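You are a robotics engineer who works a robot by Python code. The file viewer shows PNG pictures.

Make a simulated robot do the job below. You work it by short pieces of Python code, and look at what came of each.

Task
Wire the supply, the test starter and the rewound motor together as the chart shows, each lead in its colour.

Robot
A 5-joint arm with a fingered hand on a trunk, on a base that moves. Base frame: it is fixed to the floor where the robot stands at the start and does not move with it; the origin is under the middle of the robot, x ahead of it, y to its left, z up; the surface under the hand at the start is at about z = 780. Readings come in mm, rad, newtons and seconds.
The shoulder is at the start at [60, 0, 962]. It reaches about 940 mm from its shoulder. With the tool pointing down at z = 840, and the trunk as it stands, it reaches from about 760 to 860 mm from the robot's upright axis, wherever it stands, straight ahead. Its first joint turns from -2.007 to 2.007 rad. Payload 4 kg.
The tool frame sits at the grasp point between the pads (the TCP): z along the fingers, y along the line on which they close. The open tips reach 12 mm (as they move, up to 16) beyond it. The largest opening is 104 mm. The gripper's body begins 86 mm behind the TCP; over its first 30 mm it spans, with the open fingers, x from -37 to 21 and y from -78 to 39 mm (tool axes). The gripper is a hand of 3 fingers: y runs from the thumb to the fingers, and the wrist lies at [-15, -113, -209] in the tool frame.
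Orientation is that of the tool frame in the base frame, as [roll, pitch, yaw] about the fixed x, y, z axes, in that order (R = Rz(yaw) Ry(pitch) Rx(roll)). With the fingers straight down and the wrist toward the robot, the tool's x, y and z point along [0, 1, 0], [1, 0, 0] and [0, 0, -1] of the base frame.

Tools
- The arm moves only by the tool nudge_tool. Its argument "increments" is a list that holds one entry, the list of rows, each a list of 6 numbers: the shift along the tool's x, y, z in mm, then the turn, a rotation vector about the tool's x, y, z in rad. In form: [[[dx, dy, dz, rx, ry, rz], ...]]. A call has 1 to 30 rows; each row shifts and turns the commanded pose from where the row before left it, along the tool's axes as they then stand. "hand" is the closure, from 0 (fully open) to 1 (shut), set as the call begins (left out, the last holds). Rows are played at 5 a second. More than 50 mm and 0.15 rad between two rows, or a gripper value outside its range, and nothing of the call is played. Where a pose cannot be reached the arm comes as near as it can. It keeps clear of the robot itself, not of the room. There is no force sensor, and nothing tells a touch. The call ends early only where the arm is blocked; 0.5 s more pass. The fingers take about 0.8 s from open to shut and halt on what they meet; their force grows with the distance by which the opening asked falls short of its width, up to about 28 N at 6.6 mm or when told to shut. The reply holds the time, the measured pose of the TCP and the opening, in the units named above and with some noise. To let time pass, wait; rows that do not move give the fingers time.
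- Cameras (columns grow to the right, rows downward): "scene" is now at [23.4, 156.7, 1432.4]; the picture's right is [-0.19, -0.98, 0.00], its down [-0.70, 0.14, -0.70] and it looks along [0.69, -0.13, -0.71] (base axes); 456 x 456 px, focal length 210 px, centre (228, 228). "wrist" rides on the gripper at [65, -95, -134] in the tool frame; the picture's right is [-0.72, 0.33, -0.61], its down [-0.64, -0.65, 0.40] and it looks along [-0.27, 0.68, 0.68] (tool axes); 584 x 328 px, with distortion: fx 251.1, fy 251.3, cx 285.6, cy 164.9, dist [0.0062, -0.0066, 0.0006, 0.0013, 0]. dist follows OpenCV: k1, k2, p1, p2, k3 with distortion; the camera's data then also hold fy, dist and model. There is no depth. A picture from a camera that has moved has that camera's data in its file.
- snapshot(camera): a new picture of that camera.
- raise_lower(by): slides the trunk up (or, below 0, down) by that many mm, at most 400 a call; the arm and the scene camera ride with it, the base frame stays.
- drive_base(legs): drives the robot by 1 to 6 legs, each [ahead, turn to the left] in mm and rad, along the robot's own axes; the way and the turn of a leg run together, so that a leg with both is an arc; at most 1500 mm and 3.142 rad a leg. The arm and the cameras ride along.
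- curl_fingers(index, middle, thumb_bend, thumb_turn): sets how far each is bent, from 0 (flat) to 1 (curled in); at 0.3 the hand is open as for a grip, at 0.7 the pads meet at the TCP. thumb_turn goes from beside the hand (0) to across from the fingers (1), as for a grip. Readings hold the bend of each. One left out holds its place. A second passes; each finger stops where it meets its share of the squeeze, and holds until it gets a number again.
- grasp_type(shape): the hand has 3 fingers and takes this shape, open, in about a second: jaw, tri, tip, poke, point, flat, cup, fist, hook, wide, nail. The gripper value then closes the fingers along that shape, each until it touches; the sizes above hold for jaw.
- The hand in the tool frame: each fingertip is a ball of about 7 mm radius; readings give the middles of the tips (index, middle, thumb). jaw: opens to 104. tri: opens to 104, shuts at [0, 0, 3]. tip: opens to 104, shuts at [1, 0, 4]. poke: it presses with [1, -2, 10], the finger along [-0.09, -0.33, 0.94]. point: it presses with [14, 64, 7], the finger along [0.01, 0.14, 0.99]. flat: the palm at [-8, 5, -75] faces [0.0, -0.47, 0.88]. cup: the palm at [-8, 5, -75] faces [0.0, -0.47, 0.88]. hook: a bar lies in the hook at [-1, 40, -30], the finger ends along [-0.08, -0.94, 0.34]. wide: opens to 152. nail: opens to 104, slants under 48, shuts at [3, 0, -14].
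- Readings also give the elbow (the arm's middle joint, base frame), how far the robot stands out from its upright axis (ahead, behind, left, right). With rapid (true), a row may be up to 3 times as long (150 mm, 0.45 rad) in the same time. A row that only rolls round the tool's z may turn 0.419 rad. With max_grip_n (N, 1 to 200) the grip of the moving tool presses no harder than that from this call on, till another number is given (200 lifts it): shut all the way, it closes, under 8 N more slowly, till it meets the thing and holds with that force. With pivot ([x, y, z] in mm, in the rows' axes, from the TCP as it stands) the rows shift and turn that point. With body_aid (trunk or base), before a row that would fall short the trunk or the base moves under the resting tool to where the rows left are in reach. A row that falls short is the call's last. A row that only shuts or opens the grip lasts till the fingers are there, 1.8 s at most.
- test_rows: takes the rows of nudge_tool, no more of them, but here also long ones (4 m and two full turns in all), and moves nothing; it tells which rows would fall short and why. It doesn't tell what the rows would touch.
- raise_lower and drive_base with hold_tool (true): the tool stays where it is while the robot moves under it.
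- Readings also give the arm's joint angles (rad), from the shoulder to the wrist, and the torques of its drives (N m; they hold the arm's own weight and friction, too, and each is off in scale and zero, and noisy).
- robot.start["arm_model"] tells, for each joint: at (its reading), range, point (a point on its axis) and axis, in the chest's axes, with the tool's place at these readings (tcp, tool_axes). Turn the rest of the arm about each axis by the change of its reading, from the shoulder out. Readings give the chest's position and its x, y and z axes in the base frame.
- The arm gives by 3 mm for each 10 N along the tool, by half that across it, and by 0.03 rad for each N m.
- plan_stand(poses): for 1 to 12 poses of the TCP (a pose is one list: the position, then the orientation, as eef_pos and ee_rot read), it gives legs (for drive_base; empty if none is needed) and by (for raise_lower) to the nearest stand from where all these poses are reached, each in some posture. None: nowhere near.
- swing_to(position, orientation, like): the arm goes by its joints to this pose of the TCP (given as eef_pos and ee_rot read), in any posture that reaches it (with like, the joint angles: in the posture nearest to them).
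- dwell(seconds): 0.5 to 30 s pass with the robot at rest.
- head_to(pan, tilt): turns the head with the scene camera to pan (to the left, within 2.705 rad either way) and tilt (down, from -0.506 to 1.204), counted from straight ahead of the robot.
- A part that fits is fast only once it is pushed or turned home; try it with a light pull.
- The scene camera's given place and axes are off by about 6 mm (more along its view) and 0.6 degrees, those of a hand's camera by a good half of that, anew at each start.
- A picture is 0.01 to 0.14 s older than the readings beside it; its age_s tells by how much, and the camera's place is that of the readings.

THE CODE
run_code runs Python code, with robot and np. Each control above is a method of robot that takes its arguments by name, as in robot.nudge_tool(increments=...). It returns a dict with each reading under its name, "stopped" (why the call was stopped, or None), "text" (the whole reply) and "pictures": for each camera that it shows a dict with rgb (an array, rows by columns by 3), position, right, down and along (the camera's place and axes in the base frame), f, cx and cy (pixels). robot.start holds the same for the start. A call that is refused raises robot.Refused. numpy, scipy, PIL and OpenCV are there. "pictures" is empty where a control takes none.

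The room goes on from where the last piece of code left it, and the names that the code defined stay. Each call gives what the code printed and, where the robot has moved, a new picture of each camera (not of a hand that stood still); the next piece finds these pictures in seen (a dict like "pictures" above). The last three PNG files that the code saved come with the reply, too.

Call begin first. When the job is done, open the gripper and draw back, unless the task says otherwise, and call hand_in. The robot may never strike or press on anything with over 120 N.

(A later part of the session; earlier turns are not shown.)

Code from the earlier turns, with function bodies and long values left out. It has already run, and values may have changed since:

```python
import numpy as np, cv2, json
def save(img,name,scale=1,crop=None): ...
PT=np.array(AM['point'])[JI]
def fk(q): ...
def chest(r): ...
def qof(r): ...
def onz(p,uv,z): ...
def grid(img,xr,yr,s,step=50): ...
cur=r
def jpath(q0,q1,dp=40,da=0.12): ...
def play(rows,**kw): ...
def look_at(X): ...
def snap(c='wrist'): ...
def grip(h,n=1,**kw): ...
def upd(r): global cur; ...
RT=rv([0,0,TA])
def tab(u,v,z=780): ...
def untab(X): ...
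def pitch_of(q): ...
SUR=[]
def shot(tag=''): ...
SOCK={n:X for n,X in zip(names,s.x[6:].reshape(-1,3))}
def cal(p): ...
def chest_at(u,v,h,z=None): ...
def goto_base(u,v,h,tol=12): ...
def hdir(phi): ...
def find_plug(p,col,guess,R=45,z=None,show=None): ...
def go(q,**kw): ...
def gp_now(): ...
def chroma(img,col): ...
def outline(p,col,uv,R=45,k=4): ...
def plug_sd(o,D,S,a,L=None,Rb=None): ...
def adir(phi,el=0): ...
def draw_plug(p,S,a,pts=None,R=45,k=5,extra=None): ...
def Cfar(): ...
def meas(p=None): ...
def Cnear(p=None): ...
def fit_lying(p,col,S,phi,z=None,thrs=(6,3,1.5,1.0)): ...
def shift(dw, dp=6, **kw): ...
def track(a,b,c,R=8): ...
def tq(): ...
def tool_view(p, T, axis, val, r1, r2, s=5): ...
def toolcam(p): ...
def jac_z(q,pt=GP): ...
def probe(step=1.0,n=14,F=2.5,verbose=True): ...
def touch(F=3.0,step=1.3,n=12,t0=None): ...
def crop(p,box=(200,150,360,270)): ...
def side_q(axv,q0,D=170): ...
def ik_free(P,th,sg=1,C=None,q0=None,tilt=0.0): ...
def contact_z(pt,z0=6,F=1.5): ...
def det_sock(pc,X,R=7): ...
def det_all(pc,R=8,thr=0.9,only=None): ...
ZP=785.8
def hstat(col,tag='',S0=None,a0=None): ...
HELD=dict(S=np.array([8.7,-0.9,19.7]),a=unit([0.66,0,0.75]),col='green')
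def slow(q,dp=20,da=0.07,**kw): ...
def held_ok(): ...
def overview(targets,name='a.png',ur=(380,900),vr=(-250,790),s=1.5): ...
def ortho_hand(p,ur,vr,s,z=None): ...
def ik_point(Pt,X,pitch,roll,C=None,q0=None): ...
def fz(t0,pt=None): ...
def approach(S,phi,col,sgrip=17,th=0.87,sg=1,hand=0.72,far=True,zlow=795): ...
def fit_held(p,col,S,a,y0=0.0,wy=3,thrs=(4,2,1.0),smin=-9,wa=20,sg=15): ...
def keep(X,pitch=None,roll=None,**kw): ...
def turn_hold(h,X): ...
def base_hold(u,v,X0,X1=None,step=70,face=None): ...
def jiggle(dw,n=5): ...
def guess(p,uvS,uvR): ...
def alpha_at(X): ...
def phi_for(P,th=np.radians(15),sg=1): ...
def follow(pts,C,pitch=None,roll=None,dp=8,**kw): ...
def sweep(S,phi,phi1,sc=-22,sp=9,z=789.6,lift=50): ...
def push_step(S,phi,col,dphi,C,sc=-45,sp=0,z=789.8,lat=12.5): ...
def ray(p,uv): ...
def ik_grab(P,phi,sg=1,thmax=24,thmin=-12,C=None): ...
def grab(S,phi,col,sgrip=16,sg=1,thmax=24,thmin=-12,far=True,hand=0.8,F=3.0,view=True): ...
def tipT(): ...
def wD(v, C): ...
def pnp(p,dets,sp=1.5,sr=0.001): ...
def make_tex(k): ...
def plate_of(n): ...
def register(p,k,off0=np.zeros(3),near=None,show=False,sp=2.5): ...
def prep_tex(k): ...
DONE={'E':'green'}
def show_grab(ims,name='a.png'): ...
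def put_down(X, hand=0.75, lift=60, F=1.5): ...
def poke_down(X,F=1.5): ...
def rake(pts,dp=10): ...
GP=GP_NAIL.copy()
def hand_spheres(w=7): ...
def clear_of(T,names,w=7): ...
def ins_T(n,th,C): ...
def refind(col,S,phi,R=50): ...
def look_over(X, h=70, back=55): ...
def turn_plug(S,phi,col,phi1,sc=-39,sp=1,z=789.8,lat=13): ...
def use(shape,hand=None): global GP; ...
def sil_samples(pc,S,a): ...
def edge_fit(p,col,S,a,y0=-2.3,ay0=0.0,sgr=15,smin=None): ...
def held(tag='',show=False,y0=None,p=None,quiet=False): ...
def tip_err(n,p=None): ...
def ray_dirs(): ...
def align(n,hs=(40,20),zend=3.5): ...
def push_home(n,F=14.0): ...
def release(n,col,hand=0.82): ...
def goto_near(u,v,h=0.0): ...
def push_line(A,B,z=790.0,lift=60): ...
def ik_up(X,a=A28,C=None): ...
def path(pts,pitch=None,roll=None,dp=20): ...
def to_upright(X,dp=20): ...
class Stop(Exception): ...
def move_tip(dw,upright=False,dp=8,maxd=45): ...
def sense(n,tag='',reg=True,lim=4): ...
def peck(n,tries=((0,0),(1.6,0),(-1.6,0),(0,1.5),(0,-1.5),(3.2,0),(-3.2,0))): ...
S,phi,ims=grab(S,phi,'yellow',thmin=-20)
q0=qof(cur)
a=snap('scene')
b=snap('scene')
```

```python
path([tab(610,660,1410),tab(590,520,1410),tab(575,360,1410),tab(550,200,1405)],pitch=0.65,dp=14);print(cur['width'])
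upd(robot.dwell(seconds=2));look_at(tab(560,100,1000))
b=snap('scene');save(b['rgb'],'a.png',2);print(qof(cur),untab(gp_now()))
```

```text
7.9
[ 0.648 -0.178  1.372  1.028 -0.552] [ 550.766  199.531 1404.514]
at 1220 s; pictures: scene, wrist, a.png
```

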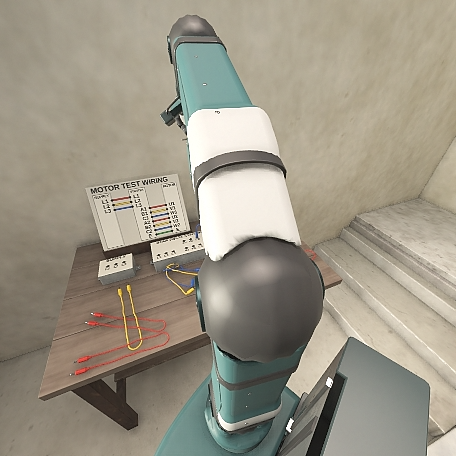

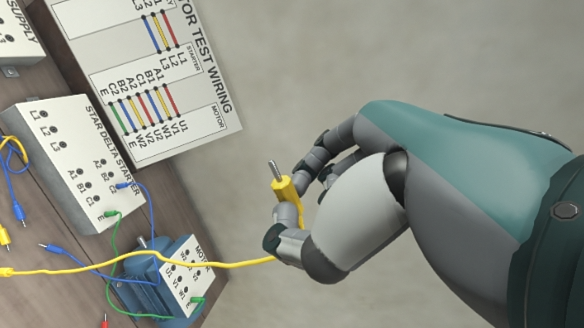

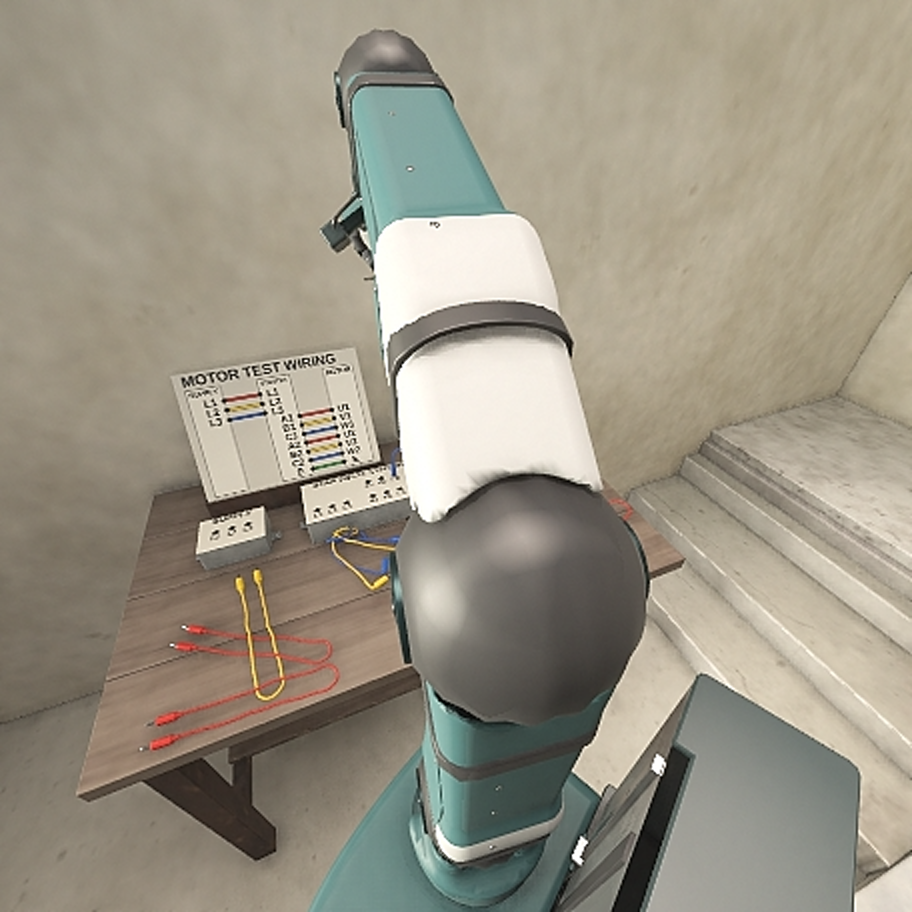

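```python
p=shot('hang')
for z in (820,850,880): print(untab(onz(cal(p),[(8,272)],z)[0]))
path([tab(555,205,1340),tab(552,185,1300),tab(545,140,1265),tab(535,80,1220)],pitch=0.7,dp=12)
p=shot('hang');save(p['rgb'],'a.png',2)
```

```text
[592.543 129.551 820.   ]
[584.221 136.105 850.   ]
[575.9   142.658 880.   ]
at 1228 s; pictures: scene, wrist, a.png
```

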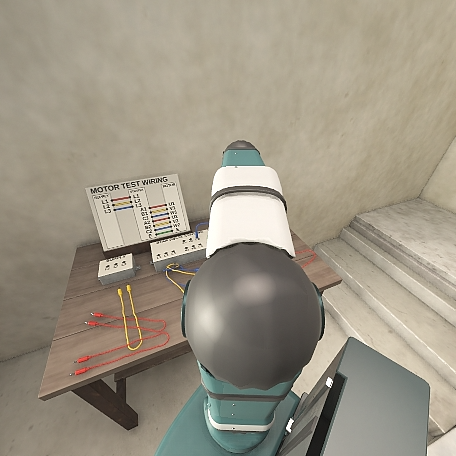

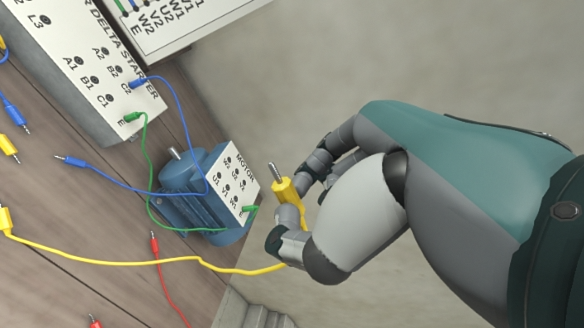

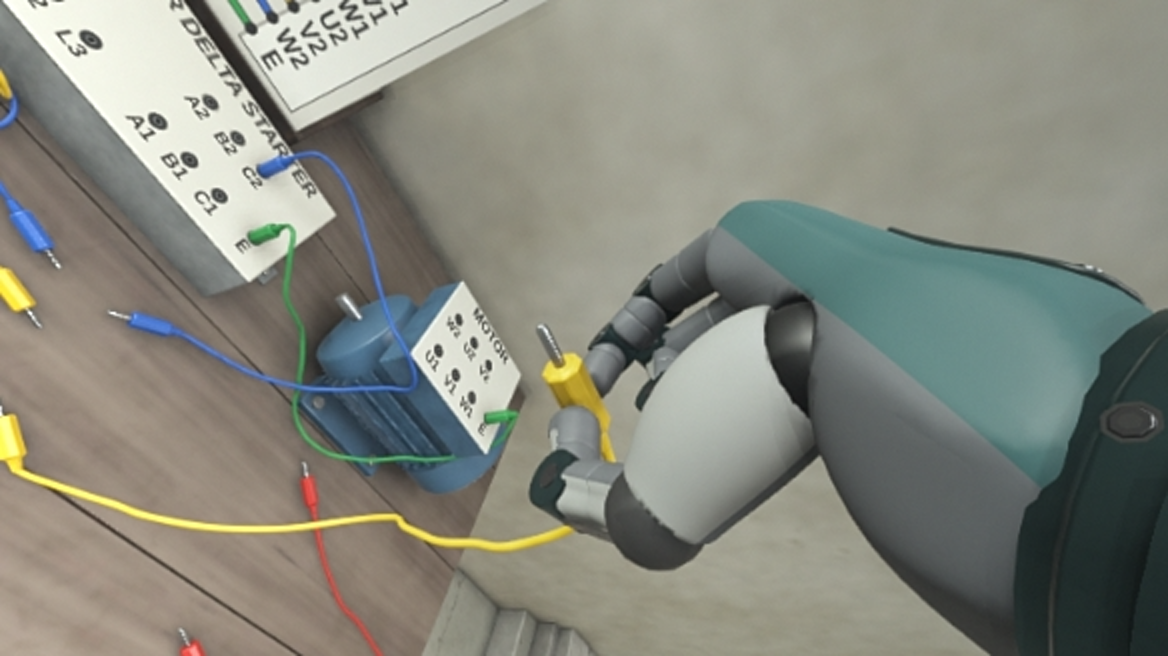

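```python
path([tab(530,10,1130),tab(535,-60,1020),tab(560,-70,930),tab(590,-30,860)],pitch=0.8,dp=14)
p=shot('lay');save(p['rgb'],'a.png',2);held('lay');print(qof(cur))
```

```text
lay w 7.5 S [ 18.4  -2.3 -20.9] th -23.4 res 0.14 n 54 tip [592.6   4.  861.3] off-vert 91.9
[ 1.045  0.576  2.004 -0.213 -0.552]
at 1241 s; pictures: scene, wrist, a.png
```

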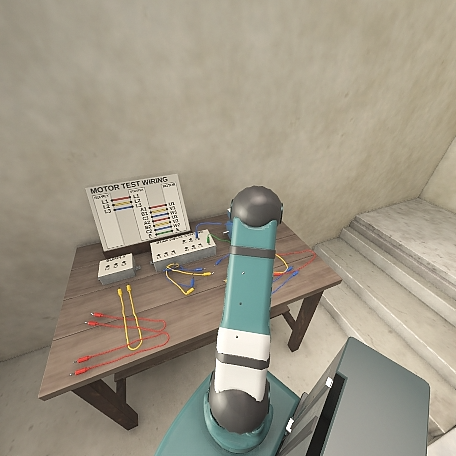

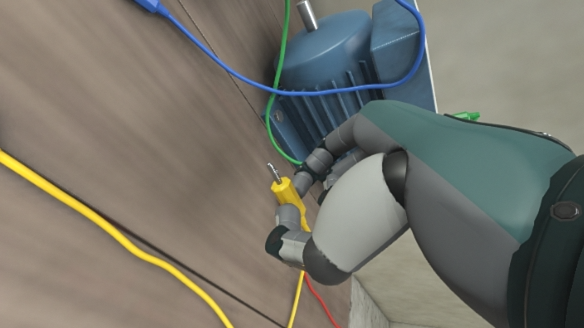

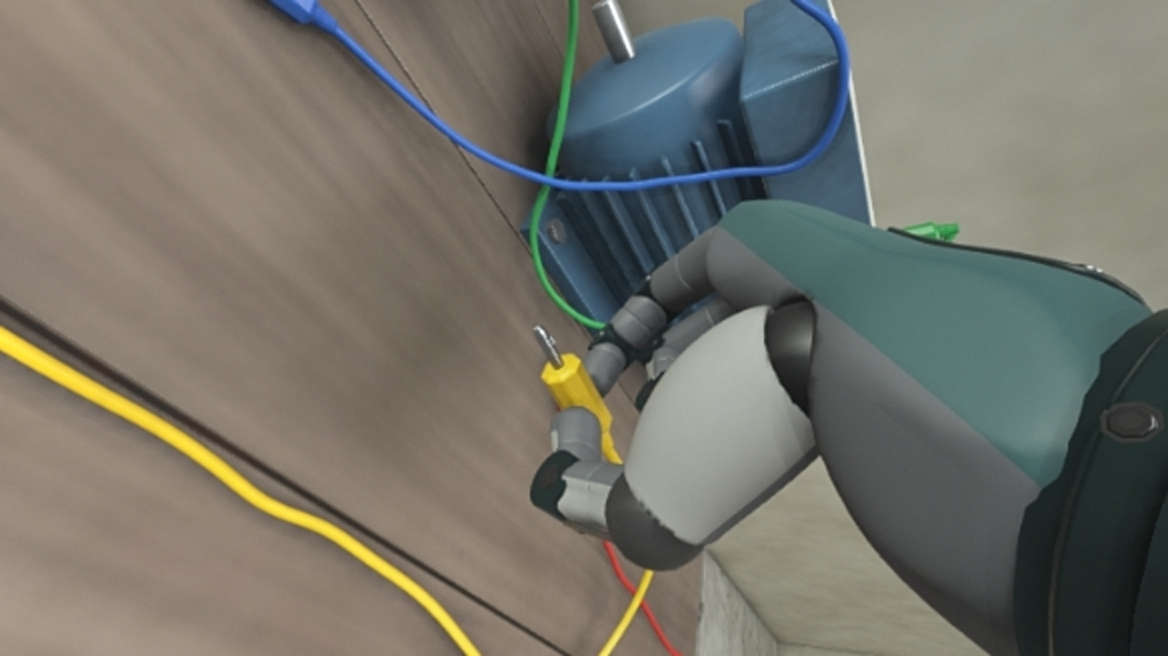

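```python
def relean(X,th1=26,dz=0.8):
    th=np.arctan2(HELD['a'][2],HELD['a'][0])
    slow(ik_free(np.r_[X[:2],815],th));C=Cnear();t0=tq();slow(ik_free(np.r_[X[:2],793],th,C=C),dp=10)
    if fz(t0)<1.5: touch(1.5,t0=t0,n=7)
    C=chest(cur);P=(C@fk(qof(cur))@np.r_[GP,1])[:3]+[0,0,dz];q0=qof(cur);rows=[]
    n=int(np.ceil(abs(np.radians(th1)-th)/0.06))
    for t in np.linspace(th,np.radians(th1),n+1)[1:]:
        q=ik_free(P,t,C=C,q0=q0);rows+=jpath(q0,q,dp=8,da=0.05);q0=q
    play(rows);im=crop(shot(),(225,145,345,265));print('z',(meas()@np.r_[GP,1])[2],'w',cur['width'])
    shift([0,0,15],dp=6);a=np.radians(th1-4);HELD['a']=np.array([np.cos(a),0,np.sin(a)]);HELD['S']=GP+[0,-1.8,0]+HELD['a']*16
    return [im,crop(shot(),(225,145,345,265))]
ims=relean(tab(615,10));show_grab(ims)
```

```text
touch z 788.2 F 1.5
z 790.0529258530496 w 7.7
got w 6.9 S [ 19.5  -2.3 -15.3] th -3.8 res 0.25 n 50 tip [641.1  26.6 820.5] off-vert 119.6
at 1254 s; pictures: scene, wrist, a.png
```

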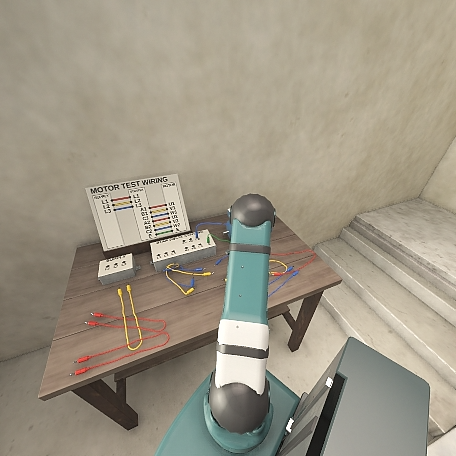

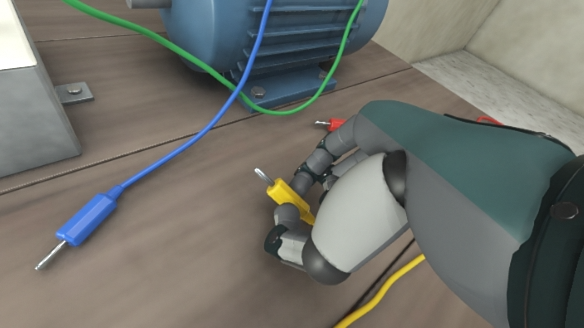

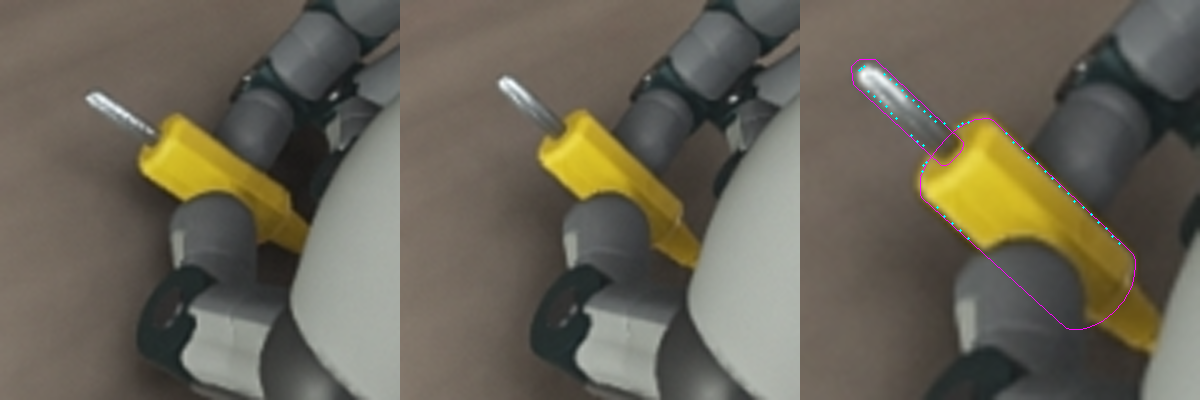

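```python
t0=tq();shift([0,0,-13],dp=6);touch(1.5,t0=t0,n=5)
T=meas();P=(T@np.r_[GP,1])[:3];ph0=phi_for(P,np.radians(26))
grip(0.8,4);im1=crop(shot(),(225,145,345,265))
shift(-hdir(ph0)*0+[0,0,40],dp=12);shift(-hdir(ph0)*35,dp=12)
S,phi,im=refind('yellow',np.r_[P[:2],ZP]+hdir(ph0)*16,ph0)
print(np.degrees(ph0),ik_grab(S-hdir(phi)*16,phi,1,26,-24))
save(np.hstack([cv2.resize(im1,(400,400)),cv2.resize(im,(400,400))]),'a.png')
```

```text
touch z 789.5 F 2.0
plug yellow [621.966  22.462 785.8  ] phi 84.4 len 37.0 wid 14.2
fit yellow [623.873  39.061 785.8  ] phi 83.1 n 140 rms 0.23
29.739039815781563 (array([ 0.944,  0.765,  1.91 , -0.224, -0.422]), {'th': np.float64(-15.1), 'skew': np.float64(0.0), 'err': np.float64(0.0)})
at 1259 s; pictures: scene, wrist, a.png
```

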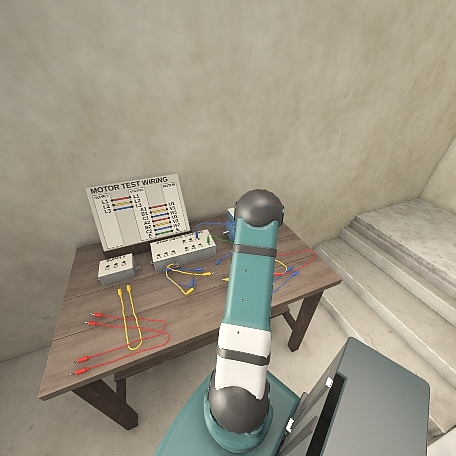

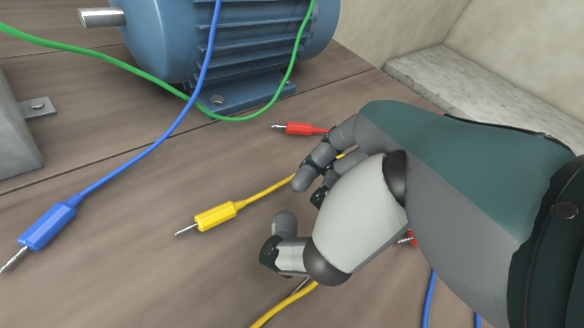

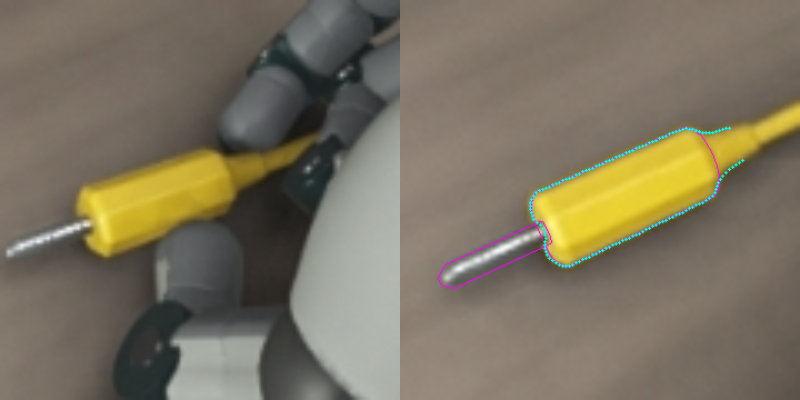

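```python
Sy,phy=S,phi
shift([0,0,130],dp=30)
path([tab(540,60,980)])
goto_base(45,-175,0.3)
acc=overview([(tab(580,20,780),330,1.25,0.3)],ur=(400,800),vr=(-380,300),s=2)
print(ik_grab(Sy-hdir(phy)*16,phy,1,26,-24))
```

```text
base [  51.283 -172.385] 16.157409822689218
(array([ 0.002,  0.732,  2.076, -0.378,  0.51 ]), {'th': np.float64(18.6), 'skew': np.float64(0.0), 'err': np.float64(0.0)})
at 1275 s; pictures: scene, wrist, a.png
```

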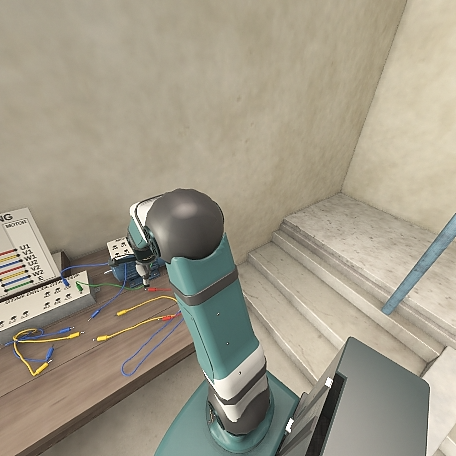

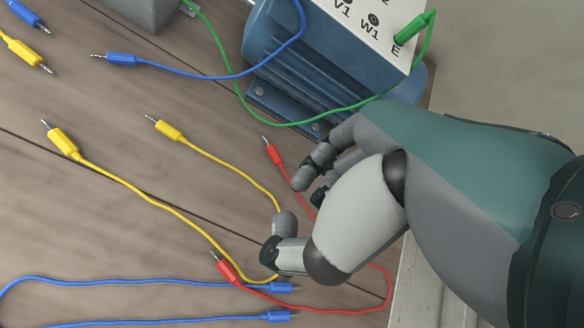

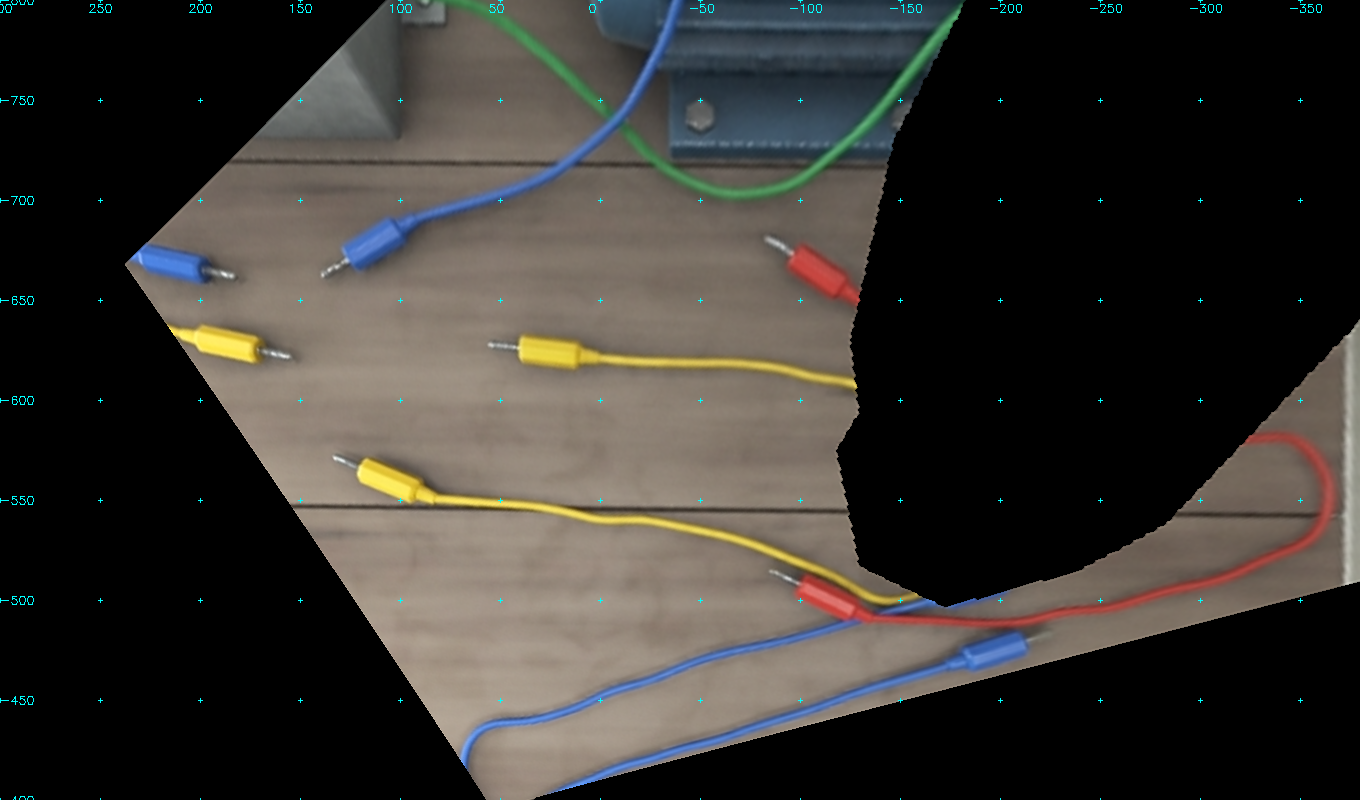

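```python
S,phi,ims=grab(Sy,phy,'yellow',thmin=24,thmax=25)
show_grab(ims)
```

```text
fit yellow [624.835  38.695 785.8  ] phi 83.2 n 140 rms 0.21
{'th': np.float64(24.0), 'skew': np.float64(-5.6), 'err': np.float64(0.0)}
touch z 787.8 F 4.9
w 9.2 6.5 [[4.6, 9.0, -14.5], [-7.8, -2.3, -58.3], [4.0, -13.1, -15.0]]
got w 6.5 S [16.9 -2.3 -3.1] th 33.4 res 0.22 n 50 tip [627.1  57.2 796.9] off-vert 80.6
at 1286 s; pictures: scene, wrist, a.png
```

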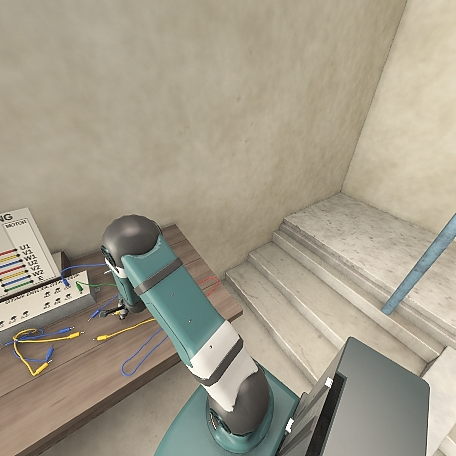

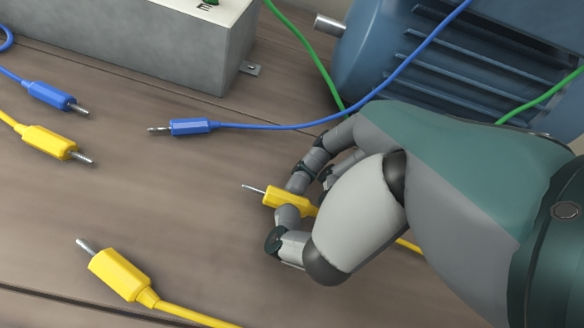

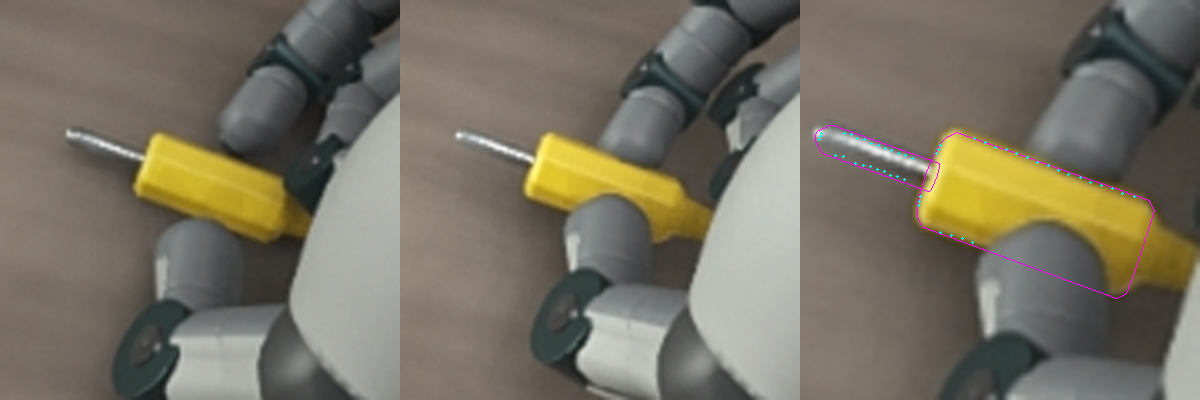

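```python
X0=tab(610,60,900);X1=tab(620,130,930)
path([tab(620,35,850),X0],dp=14);held('up')
base_hold(45,230,X0,X1)
turn_hold(0.5,X1)
im=held('moved');save(im,'a.png')
T,e,q=ins_T('B2',np.arctan2(HELD['a'][2],HELD['a'][0]),Cfar());print(e,q,clear_of(T,['C2','E']),np.degrees(alpha_at(SOCK['B2'])))
```

```text
up w 6.1 S [18.  -2.3 -4.1] th 29.7 res 0.20 n 49 tip [612.6  94.  893.8] off-vert 84.5
heading 90.89456499452935 J1 max 100.76037193761371
base [ 52.487 235.12 ] 90.64192318969623
moved w 6.3 S [18.3 -2.3 -5.2] th 26.3 res 0.17 n 48 tip [643.5 155.5 927.4] off-vert 85.6
1.3877138943349956e-13 [ 0.547  0.913  1.616 -0.598 -1.282] {'C2': 11.1, 'E': 51.6} -4.49736106261896
at 1345 s; pictures: scene, wrist, a.png
```

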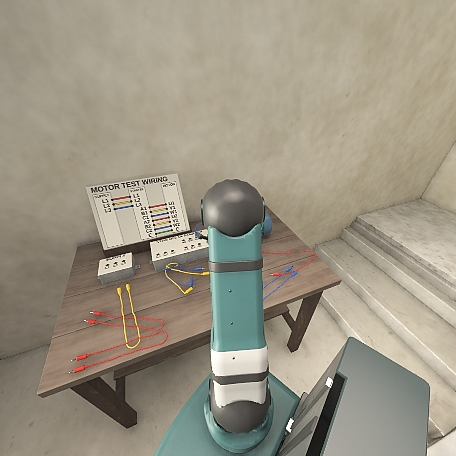

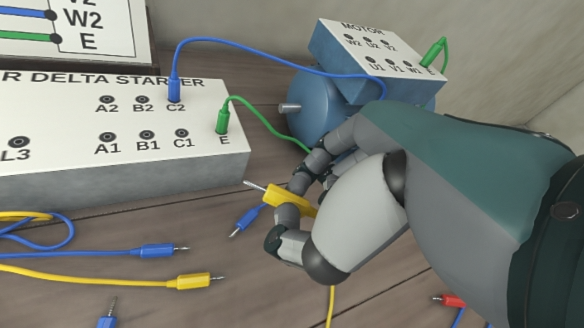

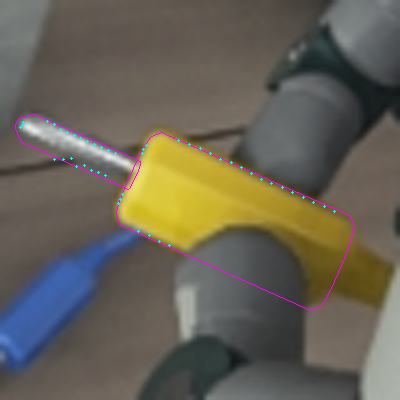

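```python
n='B2'
to_upright(SOCK[n]+RT@[-90,10,80]);held('u1')
to_upright(SOCK[n]+[0,0,48],dp=12);HELD['off']=np.zeros(3);held('u2')
e=sense(n);save(HELD['im'],'a.png')
```

```text
u1 w 6.4 S [18.9 -2.3 -6.5] th 22.7 res 0.09 n 46 tip [731.6 216.5 930. ] off-vert 3.7
u2 w 6.3 S [18.4 -2.3 -5.7] th 25.1 res 0.11 n 51 tip [824.6 201.  898.2] off-vert 2.3
 w 6.3 S [18.4 -2.3 -5.8] th 24.9 res 0.09 n 51 tip [824.5 201.2 898.2] off-vert 2.0
   err [-0.527 -4.058 47.064] cc 0.98 n 44446 off [-0.482 -0.22  -1.156]
at 1357 s; pictures: scene, wrist, a.png
```

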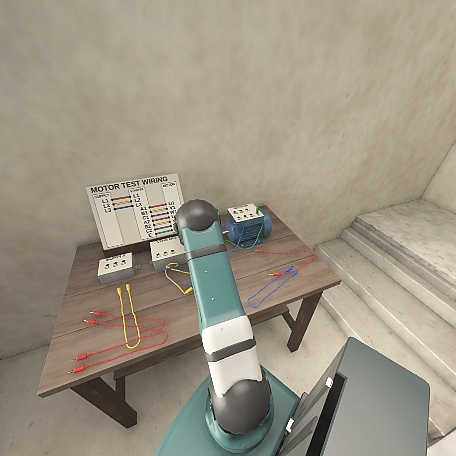

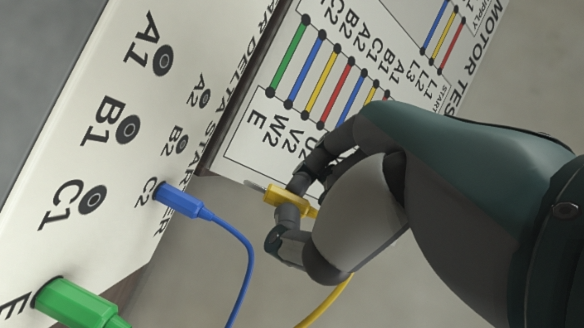

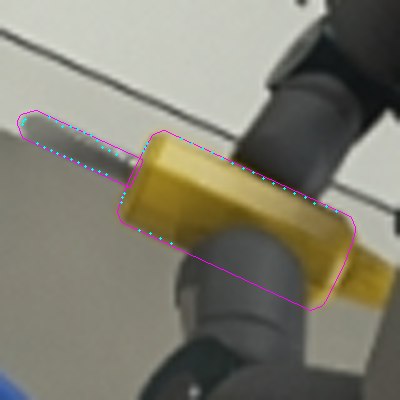

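```python
align(n,hs=(35,18))
p=shot('pre');im0=crop(p,(200,130,340,270))
ok=peck(n);print(ok)
p=shot('post');save(np.hstack([cv2.resize(im0,(500,500),interpolation=cv2.INTER_CUBIC),cv2.resize(crop(p,(200,130,340,270)),(500,500),interpolation=cv2.INTER_CUBIC)]),'a.png')
```

```text
35 w 6.3 S [18.4 -2.3 -5.8] th 24.9 res 0.12 n 51 tip [824.5 201.2 898.3] off-vert 2.1
   err [-0.513 -4.086 47.117] cc 0.98 n 43905 off [-0.501 -0.229 -1.172]
18 w 6.3 S [18.4 -2.3 -5.7] th 25.0 res 0.06 n 51 tip [826.3 205.  885.9] off-vert 0.4
   err [ 0.969  0.049 34.935] cc 0.98 n 40984 off [-0.297  0.364 -0.285]
low w 6.3 S [18.6 -2.3 -5.9] th 24.0 res 0.10 n 48 tip [824.8 207.2 868.8] off-vert 0.9
   err [-0.026  1.012 17.426] cc 0.97 n 31269 off [-0.277 -0.695 -0.838]
in at (0, 0) 2.6/-0.3 0.6/-0.4 -0.6/-0.6 -2.5/-0.5 -2.8/-0.1 -2.9/-0.6 -4.5/0.2 -6.0/2.6 [ 0.2  1.2 -6. ]
True
at 1372 s; pictures: scene, wrist, a.png
```

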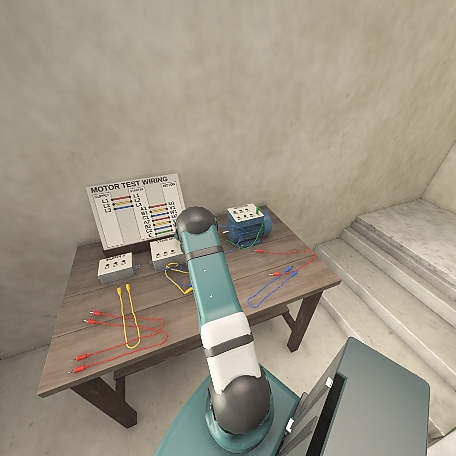

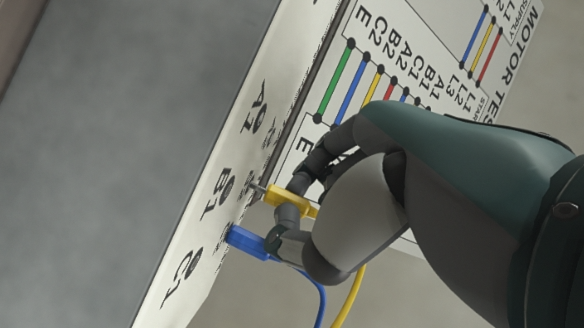

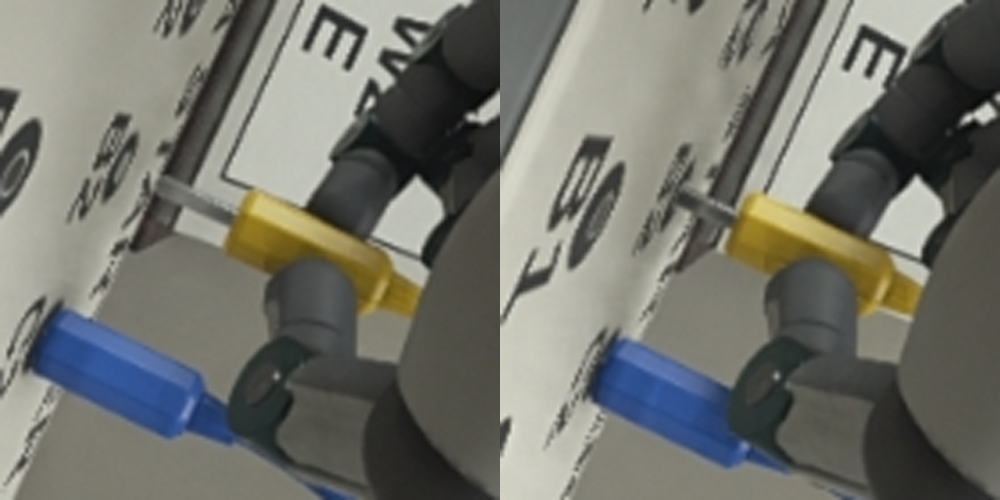

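```python
push_home(n)
p=shot('home');save(cv2.resize(crop(p,(200,130,340,270)),(500,500),interpolation=cv2.INTER_CUBIC),'a.png');print(tip_err(n),cur['width'])
```

```text
push -6.8/3.0 -9.2/2.9 -9.8/3.7 -11.1/3.8 -11.2/5.5 -12.3/7.9 -12.9/10.8 -14.5/11.1 -14.8/12.2 -15.3/13.6 -19.1/9.2 -18.9/11.4 -19.0/13.3 -20.0/16.3
pull -20.7/12.3 -20.7/10.6 -20.9/7.3 -20.5/3.8 -19.7/1.1 -19.7/0.4 -18.8/-2.0
[  0.456  -0.726 -18.475] 6.2
at 1383 s; pictures: scene, wrist, a.png
```

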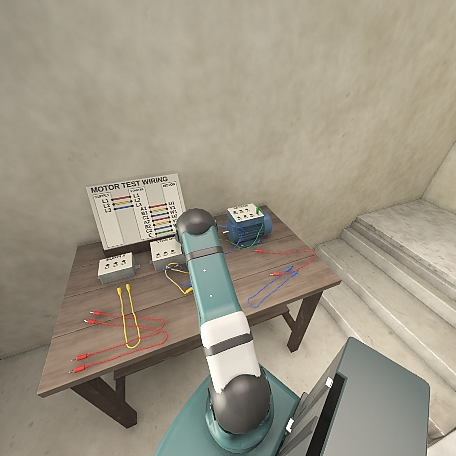

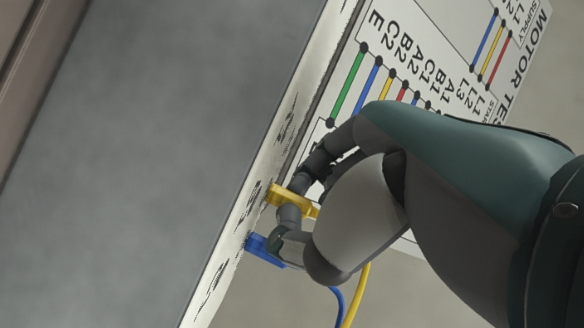

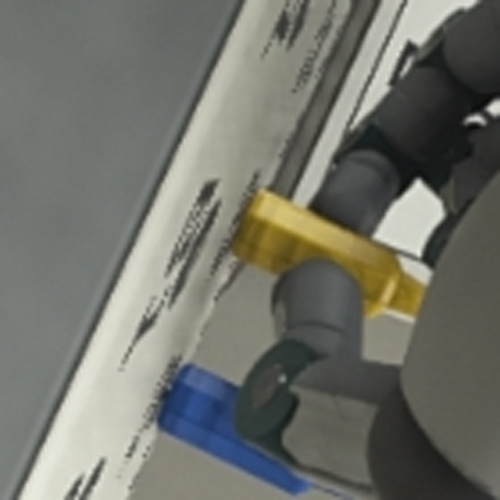

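```python
im,w=release(n,'yellow');DONE[n]='yellow';save(im,'b.png')
shift(-w*40+[0,0,80],dp=20)
path([tab(640,200,1020)])
acc=overview([(tab(640,60,780),350,1.2,0.3)],ur=(400,900),vr=(-380,300),s=1.8)
```

```text
at 1394 s; pictures: scene, wrist, b.png, a.png
```

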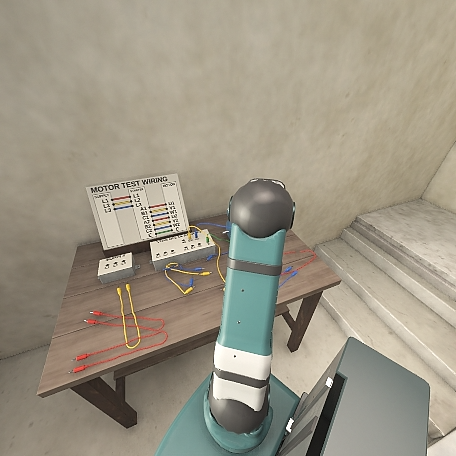

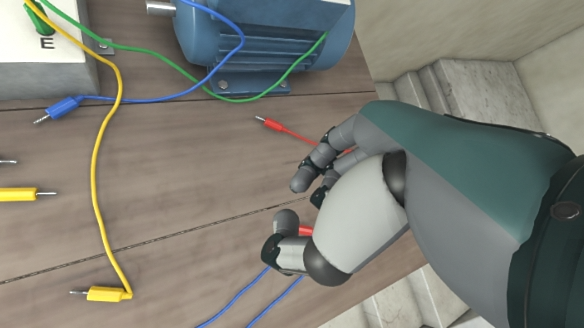

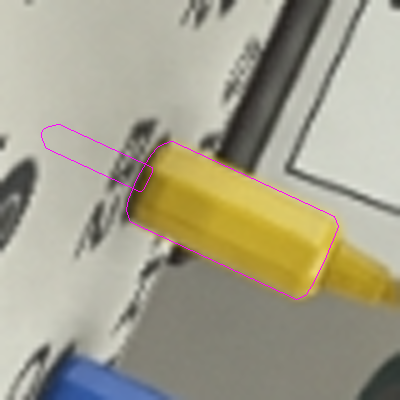

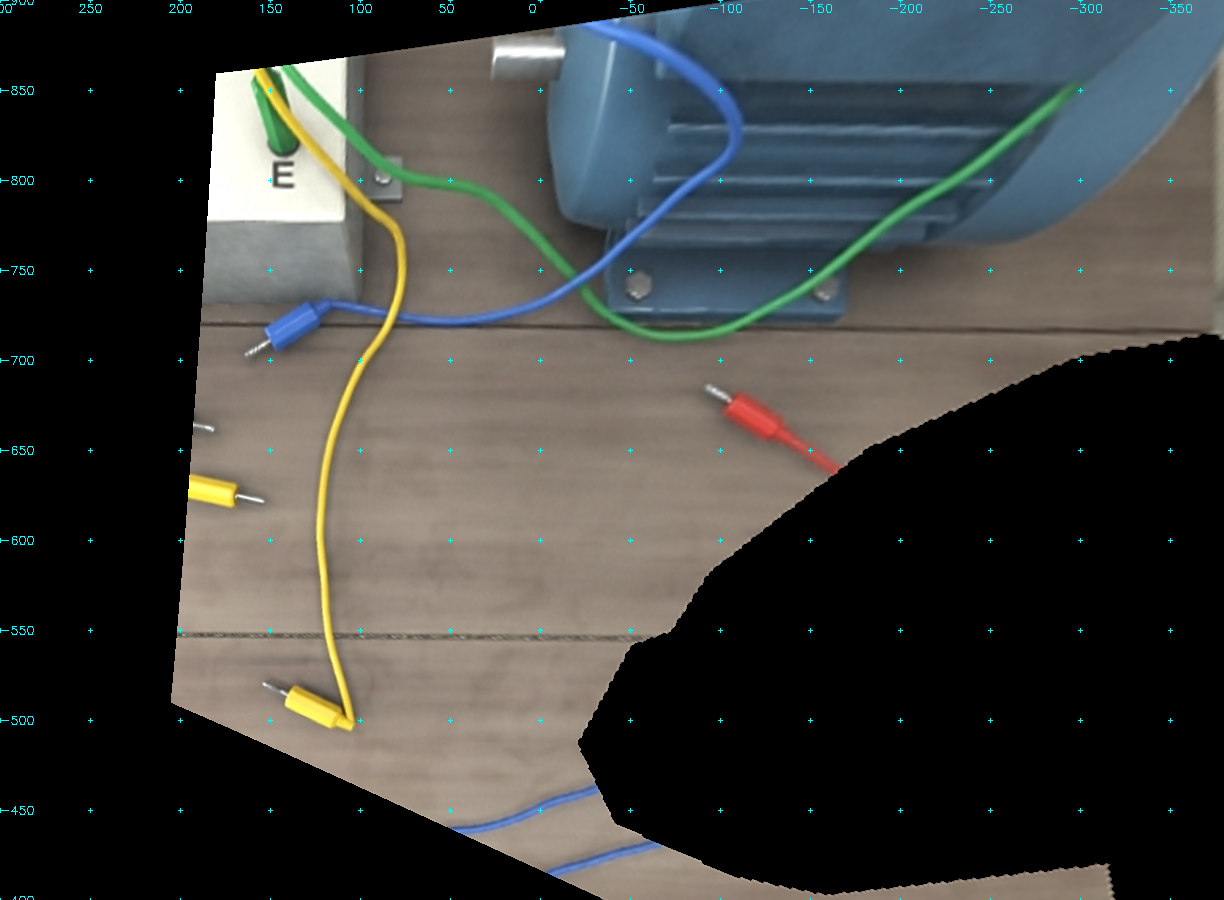

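```python
use('poke')
t0=poke_down(tab(556,142));shift([0,0,1.0]);rake([tab(548,70)],dp=8);shift([0,0,50],dp=15)
look_over(tab(515,120))
S,phi,im=refind('yellow',tab(515,135,ZP),np.radians(70))
p=SUR[-1];o=ortho_hand(p,(440,700),(-20,220),2.5);save(grid(o,(440,700),(-20,220),2.5,20),'a.png')
```

```text
touch z 787.3 F 2.6
plug yellow [498.089 103.283 785.8  ] phi 75.3 len 40.7 wid 14.8
fit yellow [504.165 121.73  785.8  ] phi 69.5 n 114 rms 0.22
at 1409 s; pictures: scene, wrist, a.png
```

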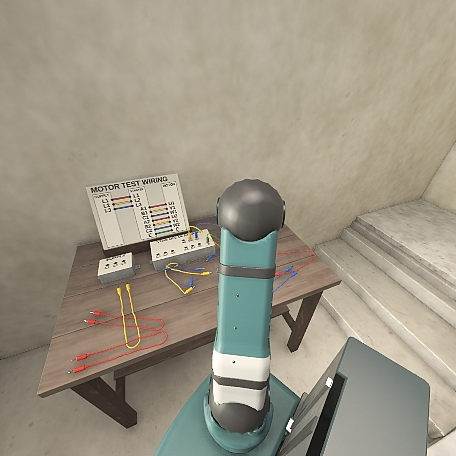

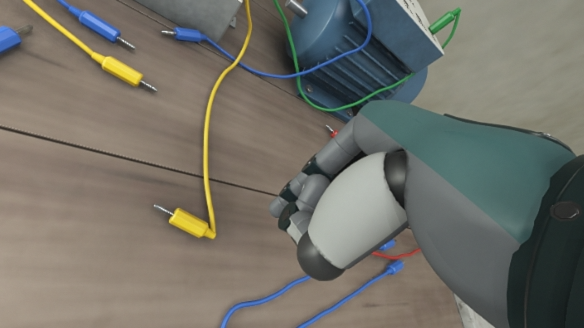

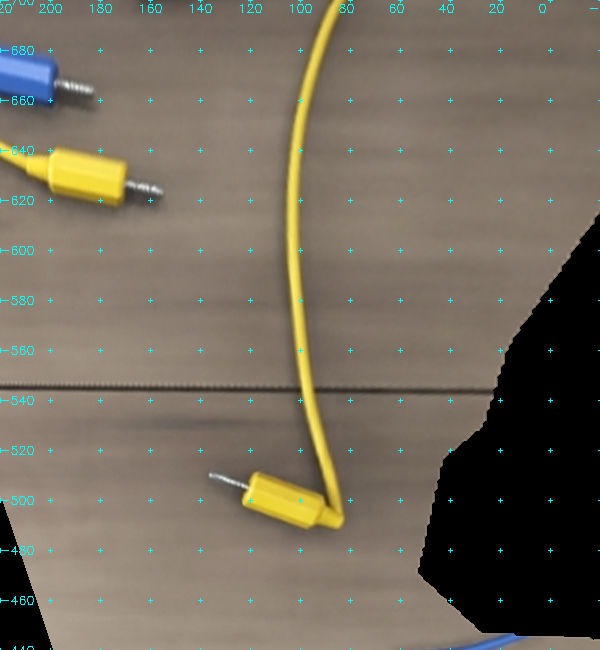

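```python
S,phi,im2=turn_plug(S,phi,'yellow',np.radians(115))
p=SUR[-1];o=ortho_hand(p,(420,700),(-20,220),2.5);save(grid(o,(420,700),(-20,220),2.5,20),'a.png')
```

```text
plug yellow [481.319 105.646 785.8  ] phi 114.2 len 35.9 wid 13.6
fit yellow [474.35  120.774 785.8  ] phi 114.4 n 133 rms 0.23
at 1417 s; pictures: scene, wrist, a.png
```

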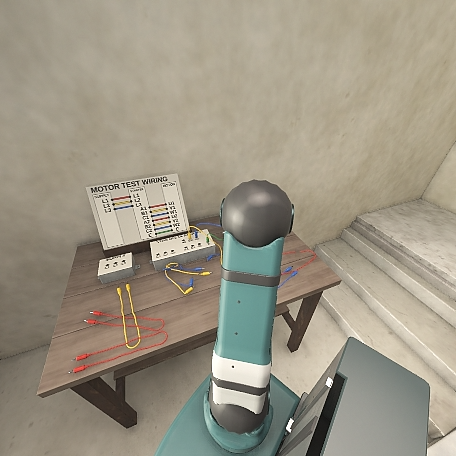

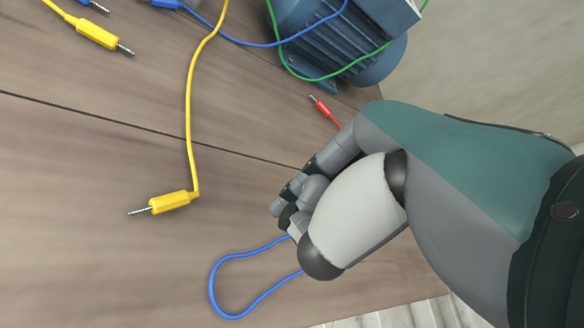

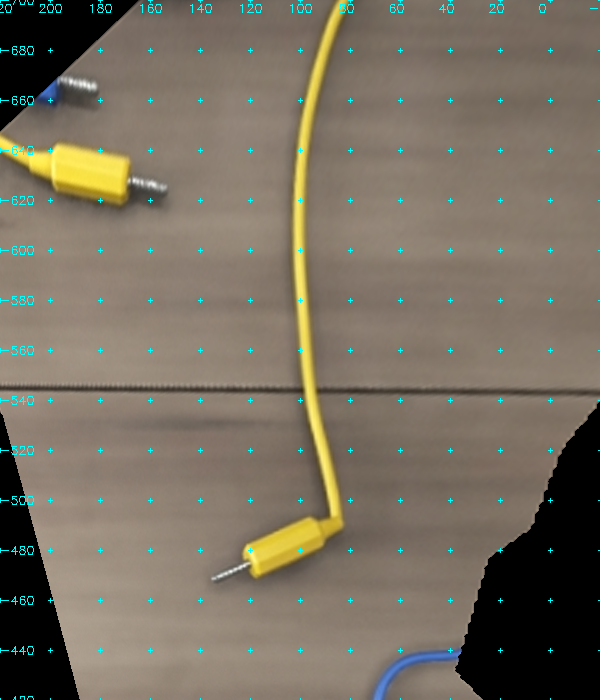

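```python
S,phi,im2=turn_plug(S,phi,'yellow',np.radians(96))
Sy,phy=S,phi
go(ik_free(tab(560,100,960),0));use('nail',0.8)
P=untab(S-hdir(phi)*16);al=phi-np.radians(66);vb=max(-200,P[1]-(P[0]-20)*np.tan(al));print(vb)
goto_base(20,vb,al)
print(ik_grab(Sy-hdir(phy)*16,phy,1,26,-24))
```

```text
plug yellow [489.074 109.962 785.8  ] phi 91.9 len 36.2 wid 13.8
fit yellow [488.638 126.673 785.8  ] phi 91.3 n 137 rms 0.22
-110.901558439825
base [  14.798 -105.975] 25.152847206243145
(array([ 0.07 ,  0.636,  2.329, -0.517,  0.437]), {'th': np.float64(15.7), 'skew': np.float64(-0.0), 'err': np.float64(0.0)})
at 1436 s; pictures: scene, wrist
```

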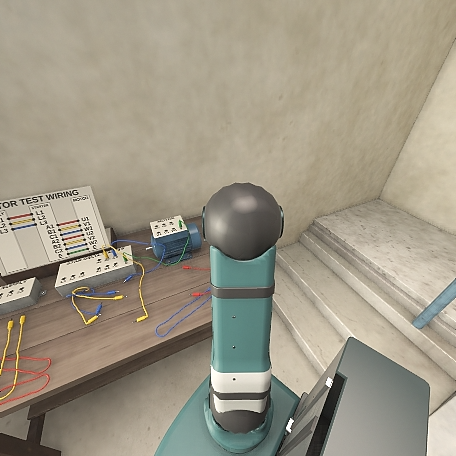

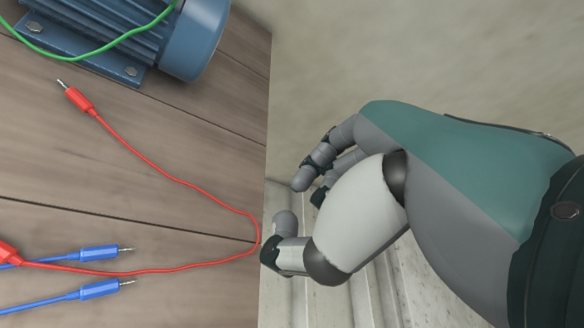

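```python
S,phi,ims=grab(Sy,phy,'yellow',thmin=23,thmax=25)
show_grab(ims)
for b in [(50,60),(50,100),(50,160),(50,230)]:
    C=chest_at(b[0],b[1],0.3);T,e,q=ins_T('mV2',np.radians(22),C);print(b,round(e,1),q,clear_of(T,['mE']))
```

```text
fit yellow [488.798 125.205 785.8  ] phi 91.1 n 141 rms 0.20
{'th': np.float64(23.0), 'skew': np.float64(-8.0), 'err': np.float64(0.0)}
touch z 788.4 F 6.7
w 9.2 6.0 [[4.2, 9.6, -12.3], [-9.0, -1.8, -58.2], [3.3, -14.2, -14.8]]
got w 6.0 S [16.  -2.3 -3.9] th 33.1 res 0.20 n 50 tip [492.9 144.3 794.7] off-vert 79.9
(50, 60) 0.0 [ 0.522  0.724  1.636 -0.486 -1.332] {'mE': 14.9}
(50, 100) 0.0 [ 0.574  0.75   1.587 -0.462 -1.332] {'mE': 16.1}
(50, 160) 0.0 [ 0.649  0.799  1.493 -0.417 -1.332] {'mE': 17.7}
(50, 230) 0.0 [ 0.732  0.874  1.348 -0.347 -1.332] {'mE': 19.0}
at 1449 s; pictures: scene, wrist, a.png
```

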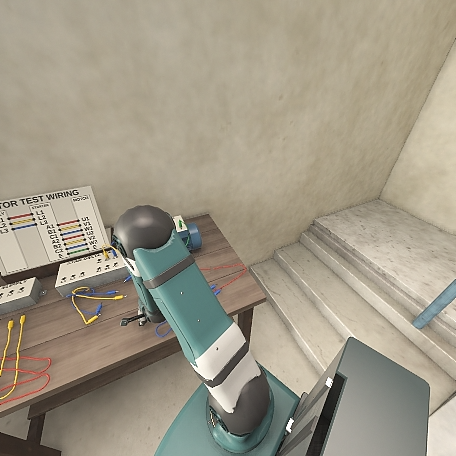

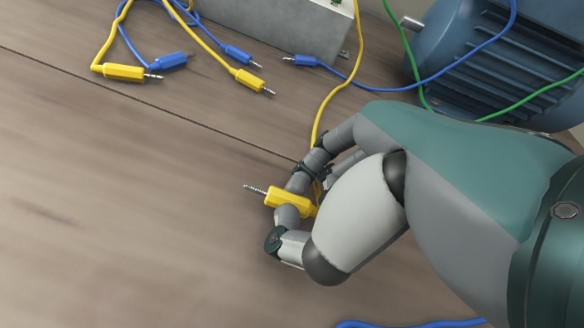

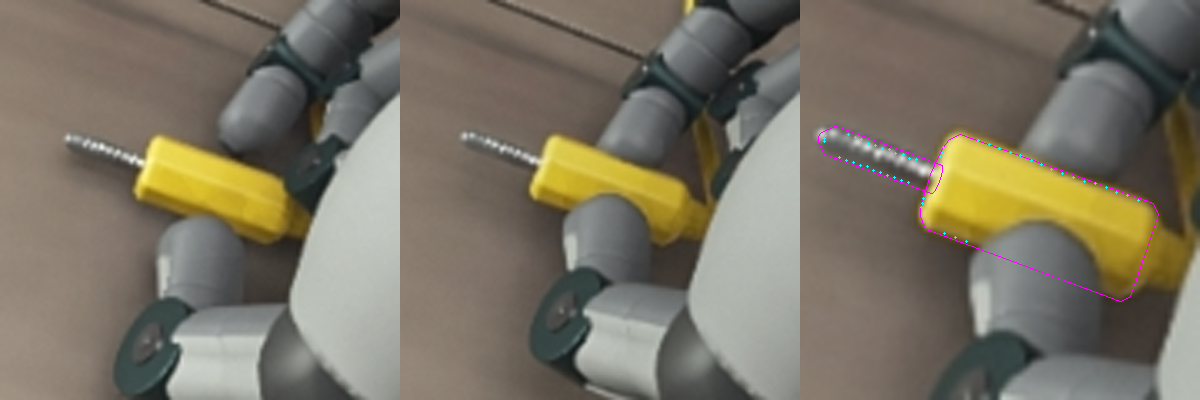

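```python
X0=tab(600,70,1000);X1=tab(620,30,1030)
path([tab(500,108,850),tab(550,90,930),X0],dp=14);held('up')
base_hold(50,70,X0,X1)
turn_hold(0.6,X1)
im=held('moved');save(im,'a.png')
```

```text
up w 6.0 S [17.7 -2.3 -5.7] th 26.6 res 0.16 n 50 tip [606.3 103.2 997.9] off-vert 86.1
heading 78.68782924187667 J1 max 82.7020049372877
base [48.106 68.819] 78.60980949194894
moved w 5.8 S [17.9 -2.3 -5.7] th 25.6 res 0.12 n 46 tip [ 640.1   57.7 1027.5] off-vert 85.8
at 1493 s; pictures: scene, wrist, a.png
```

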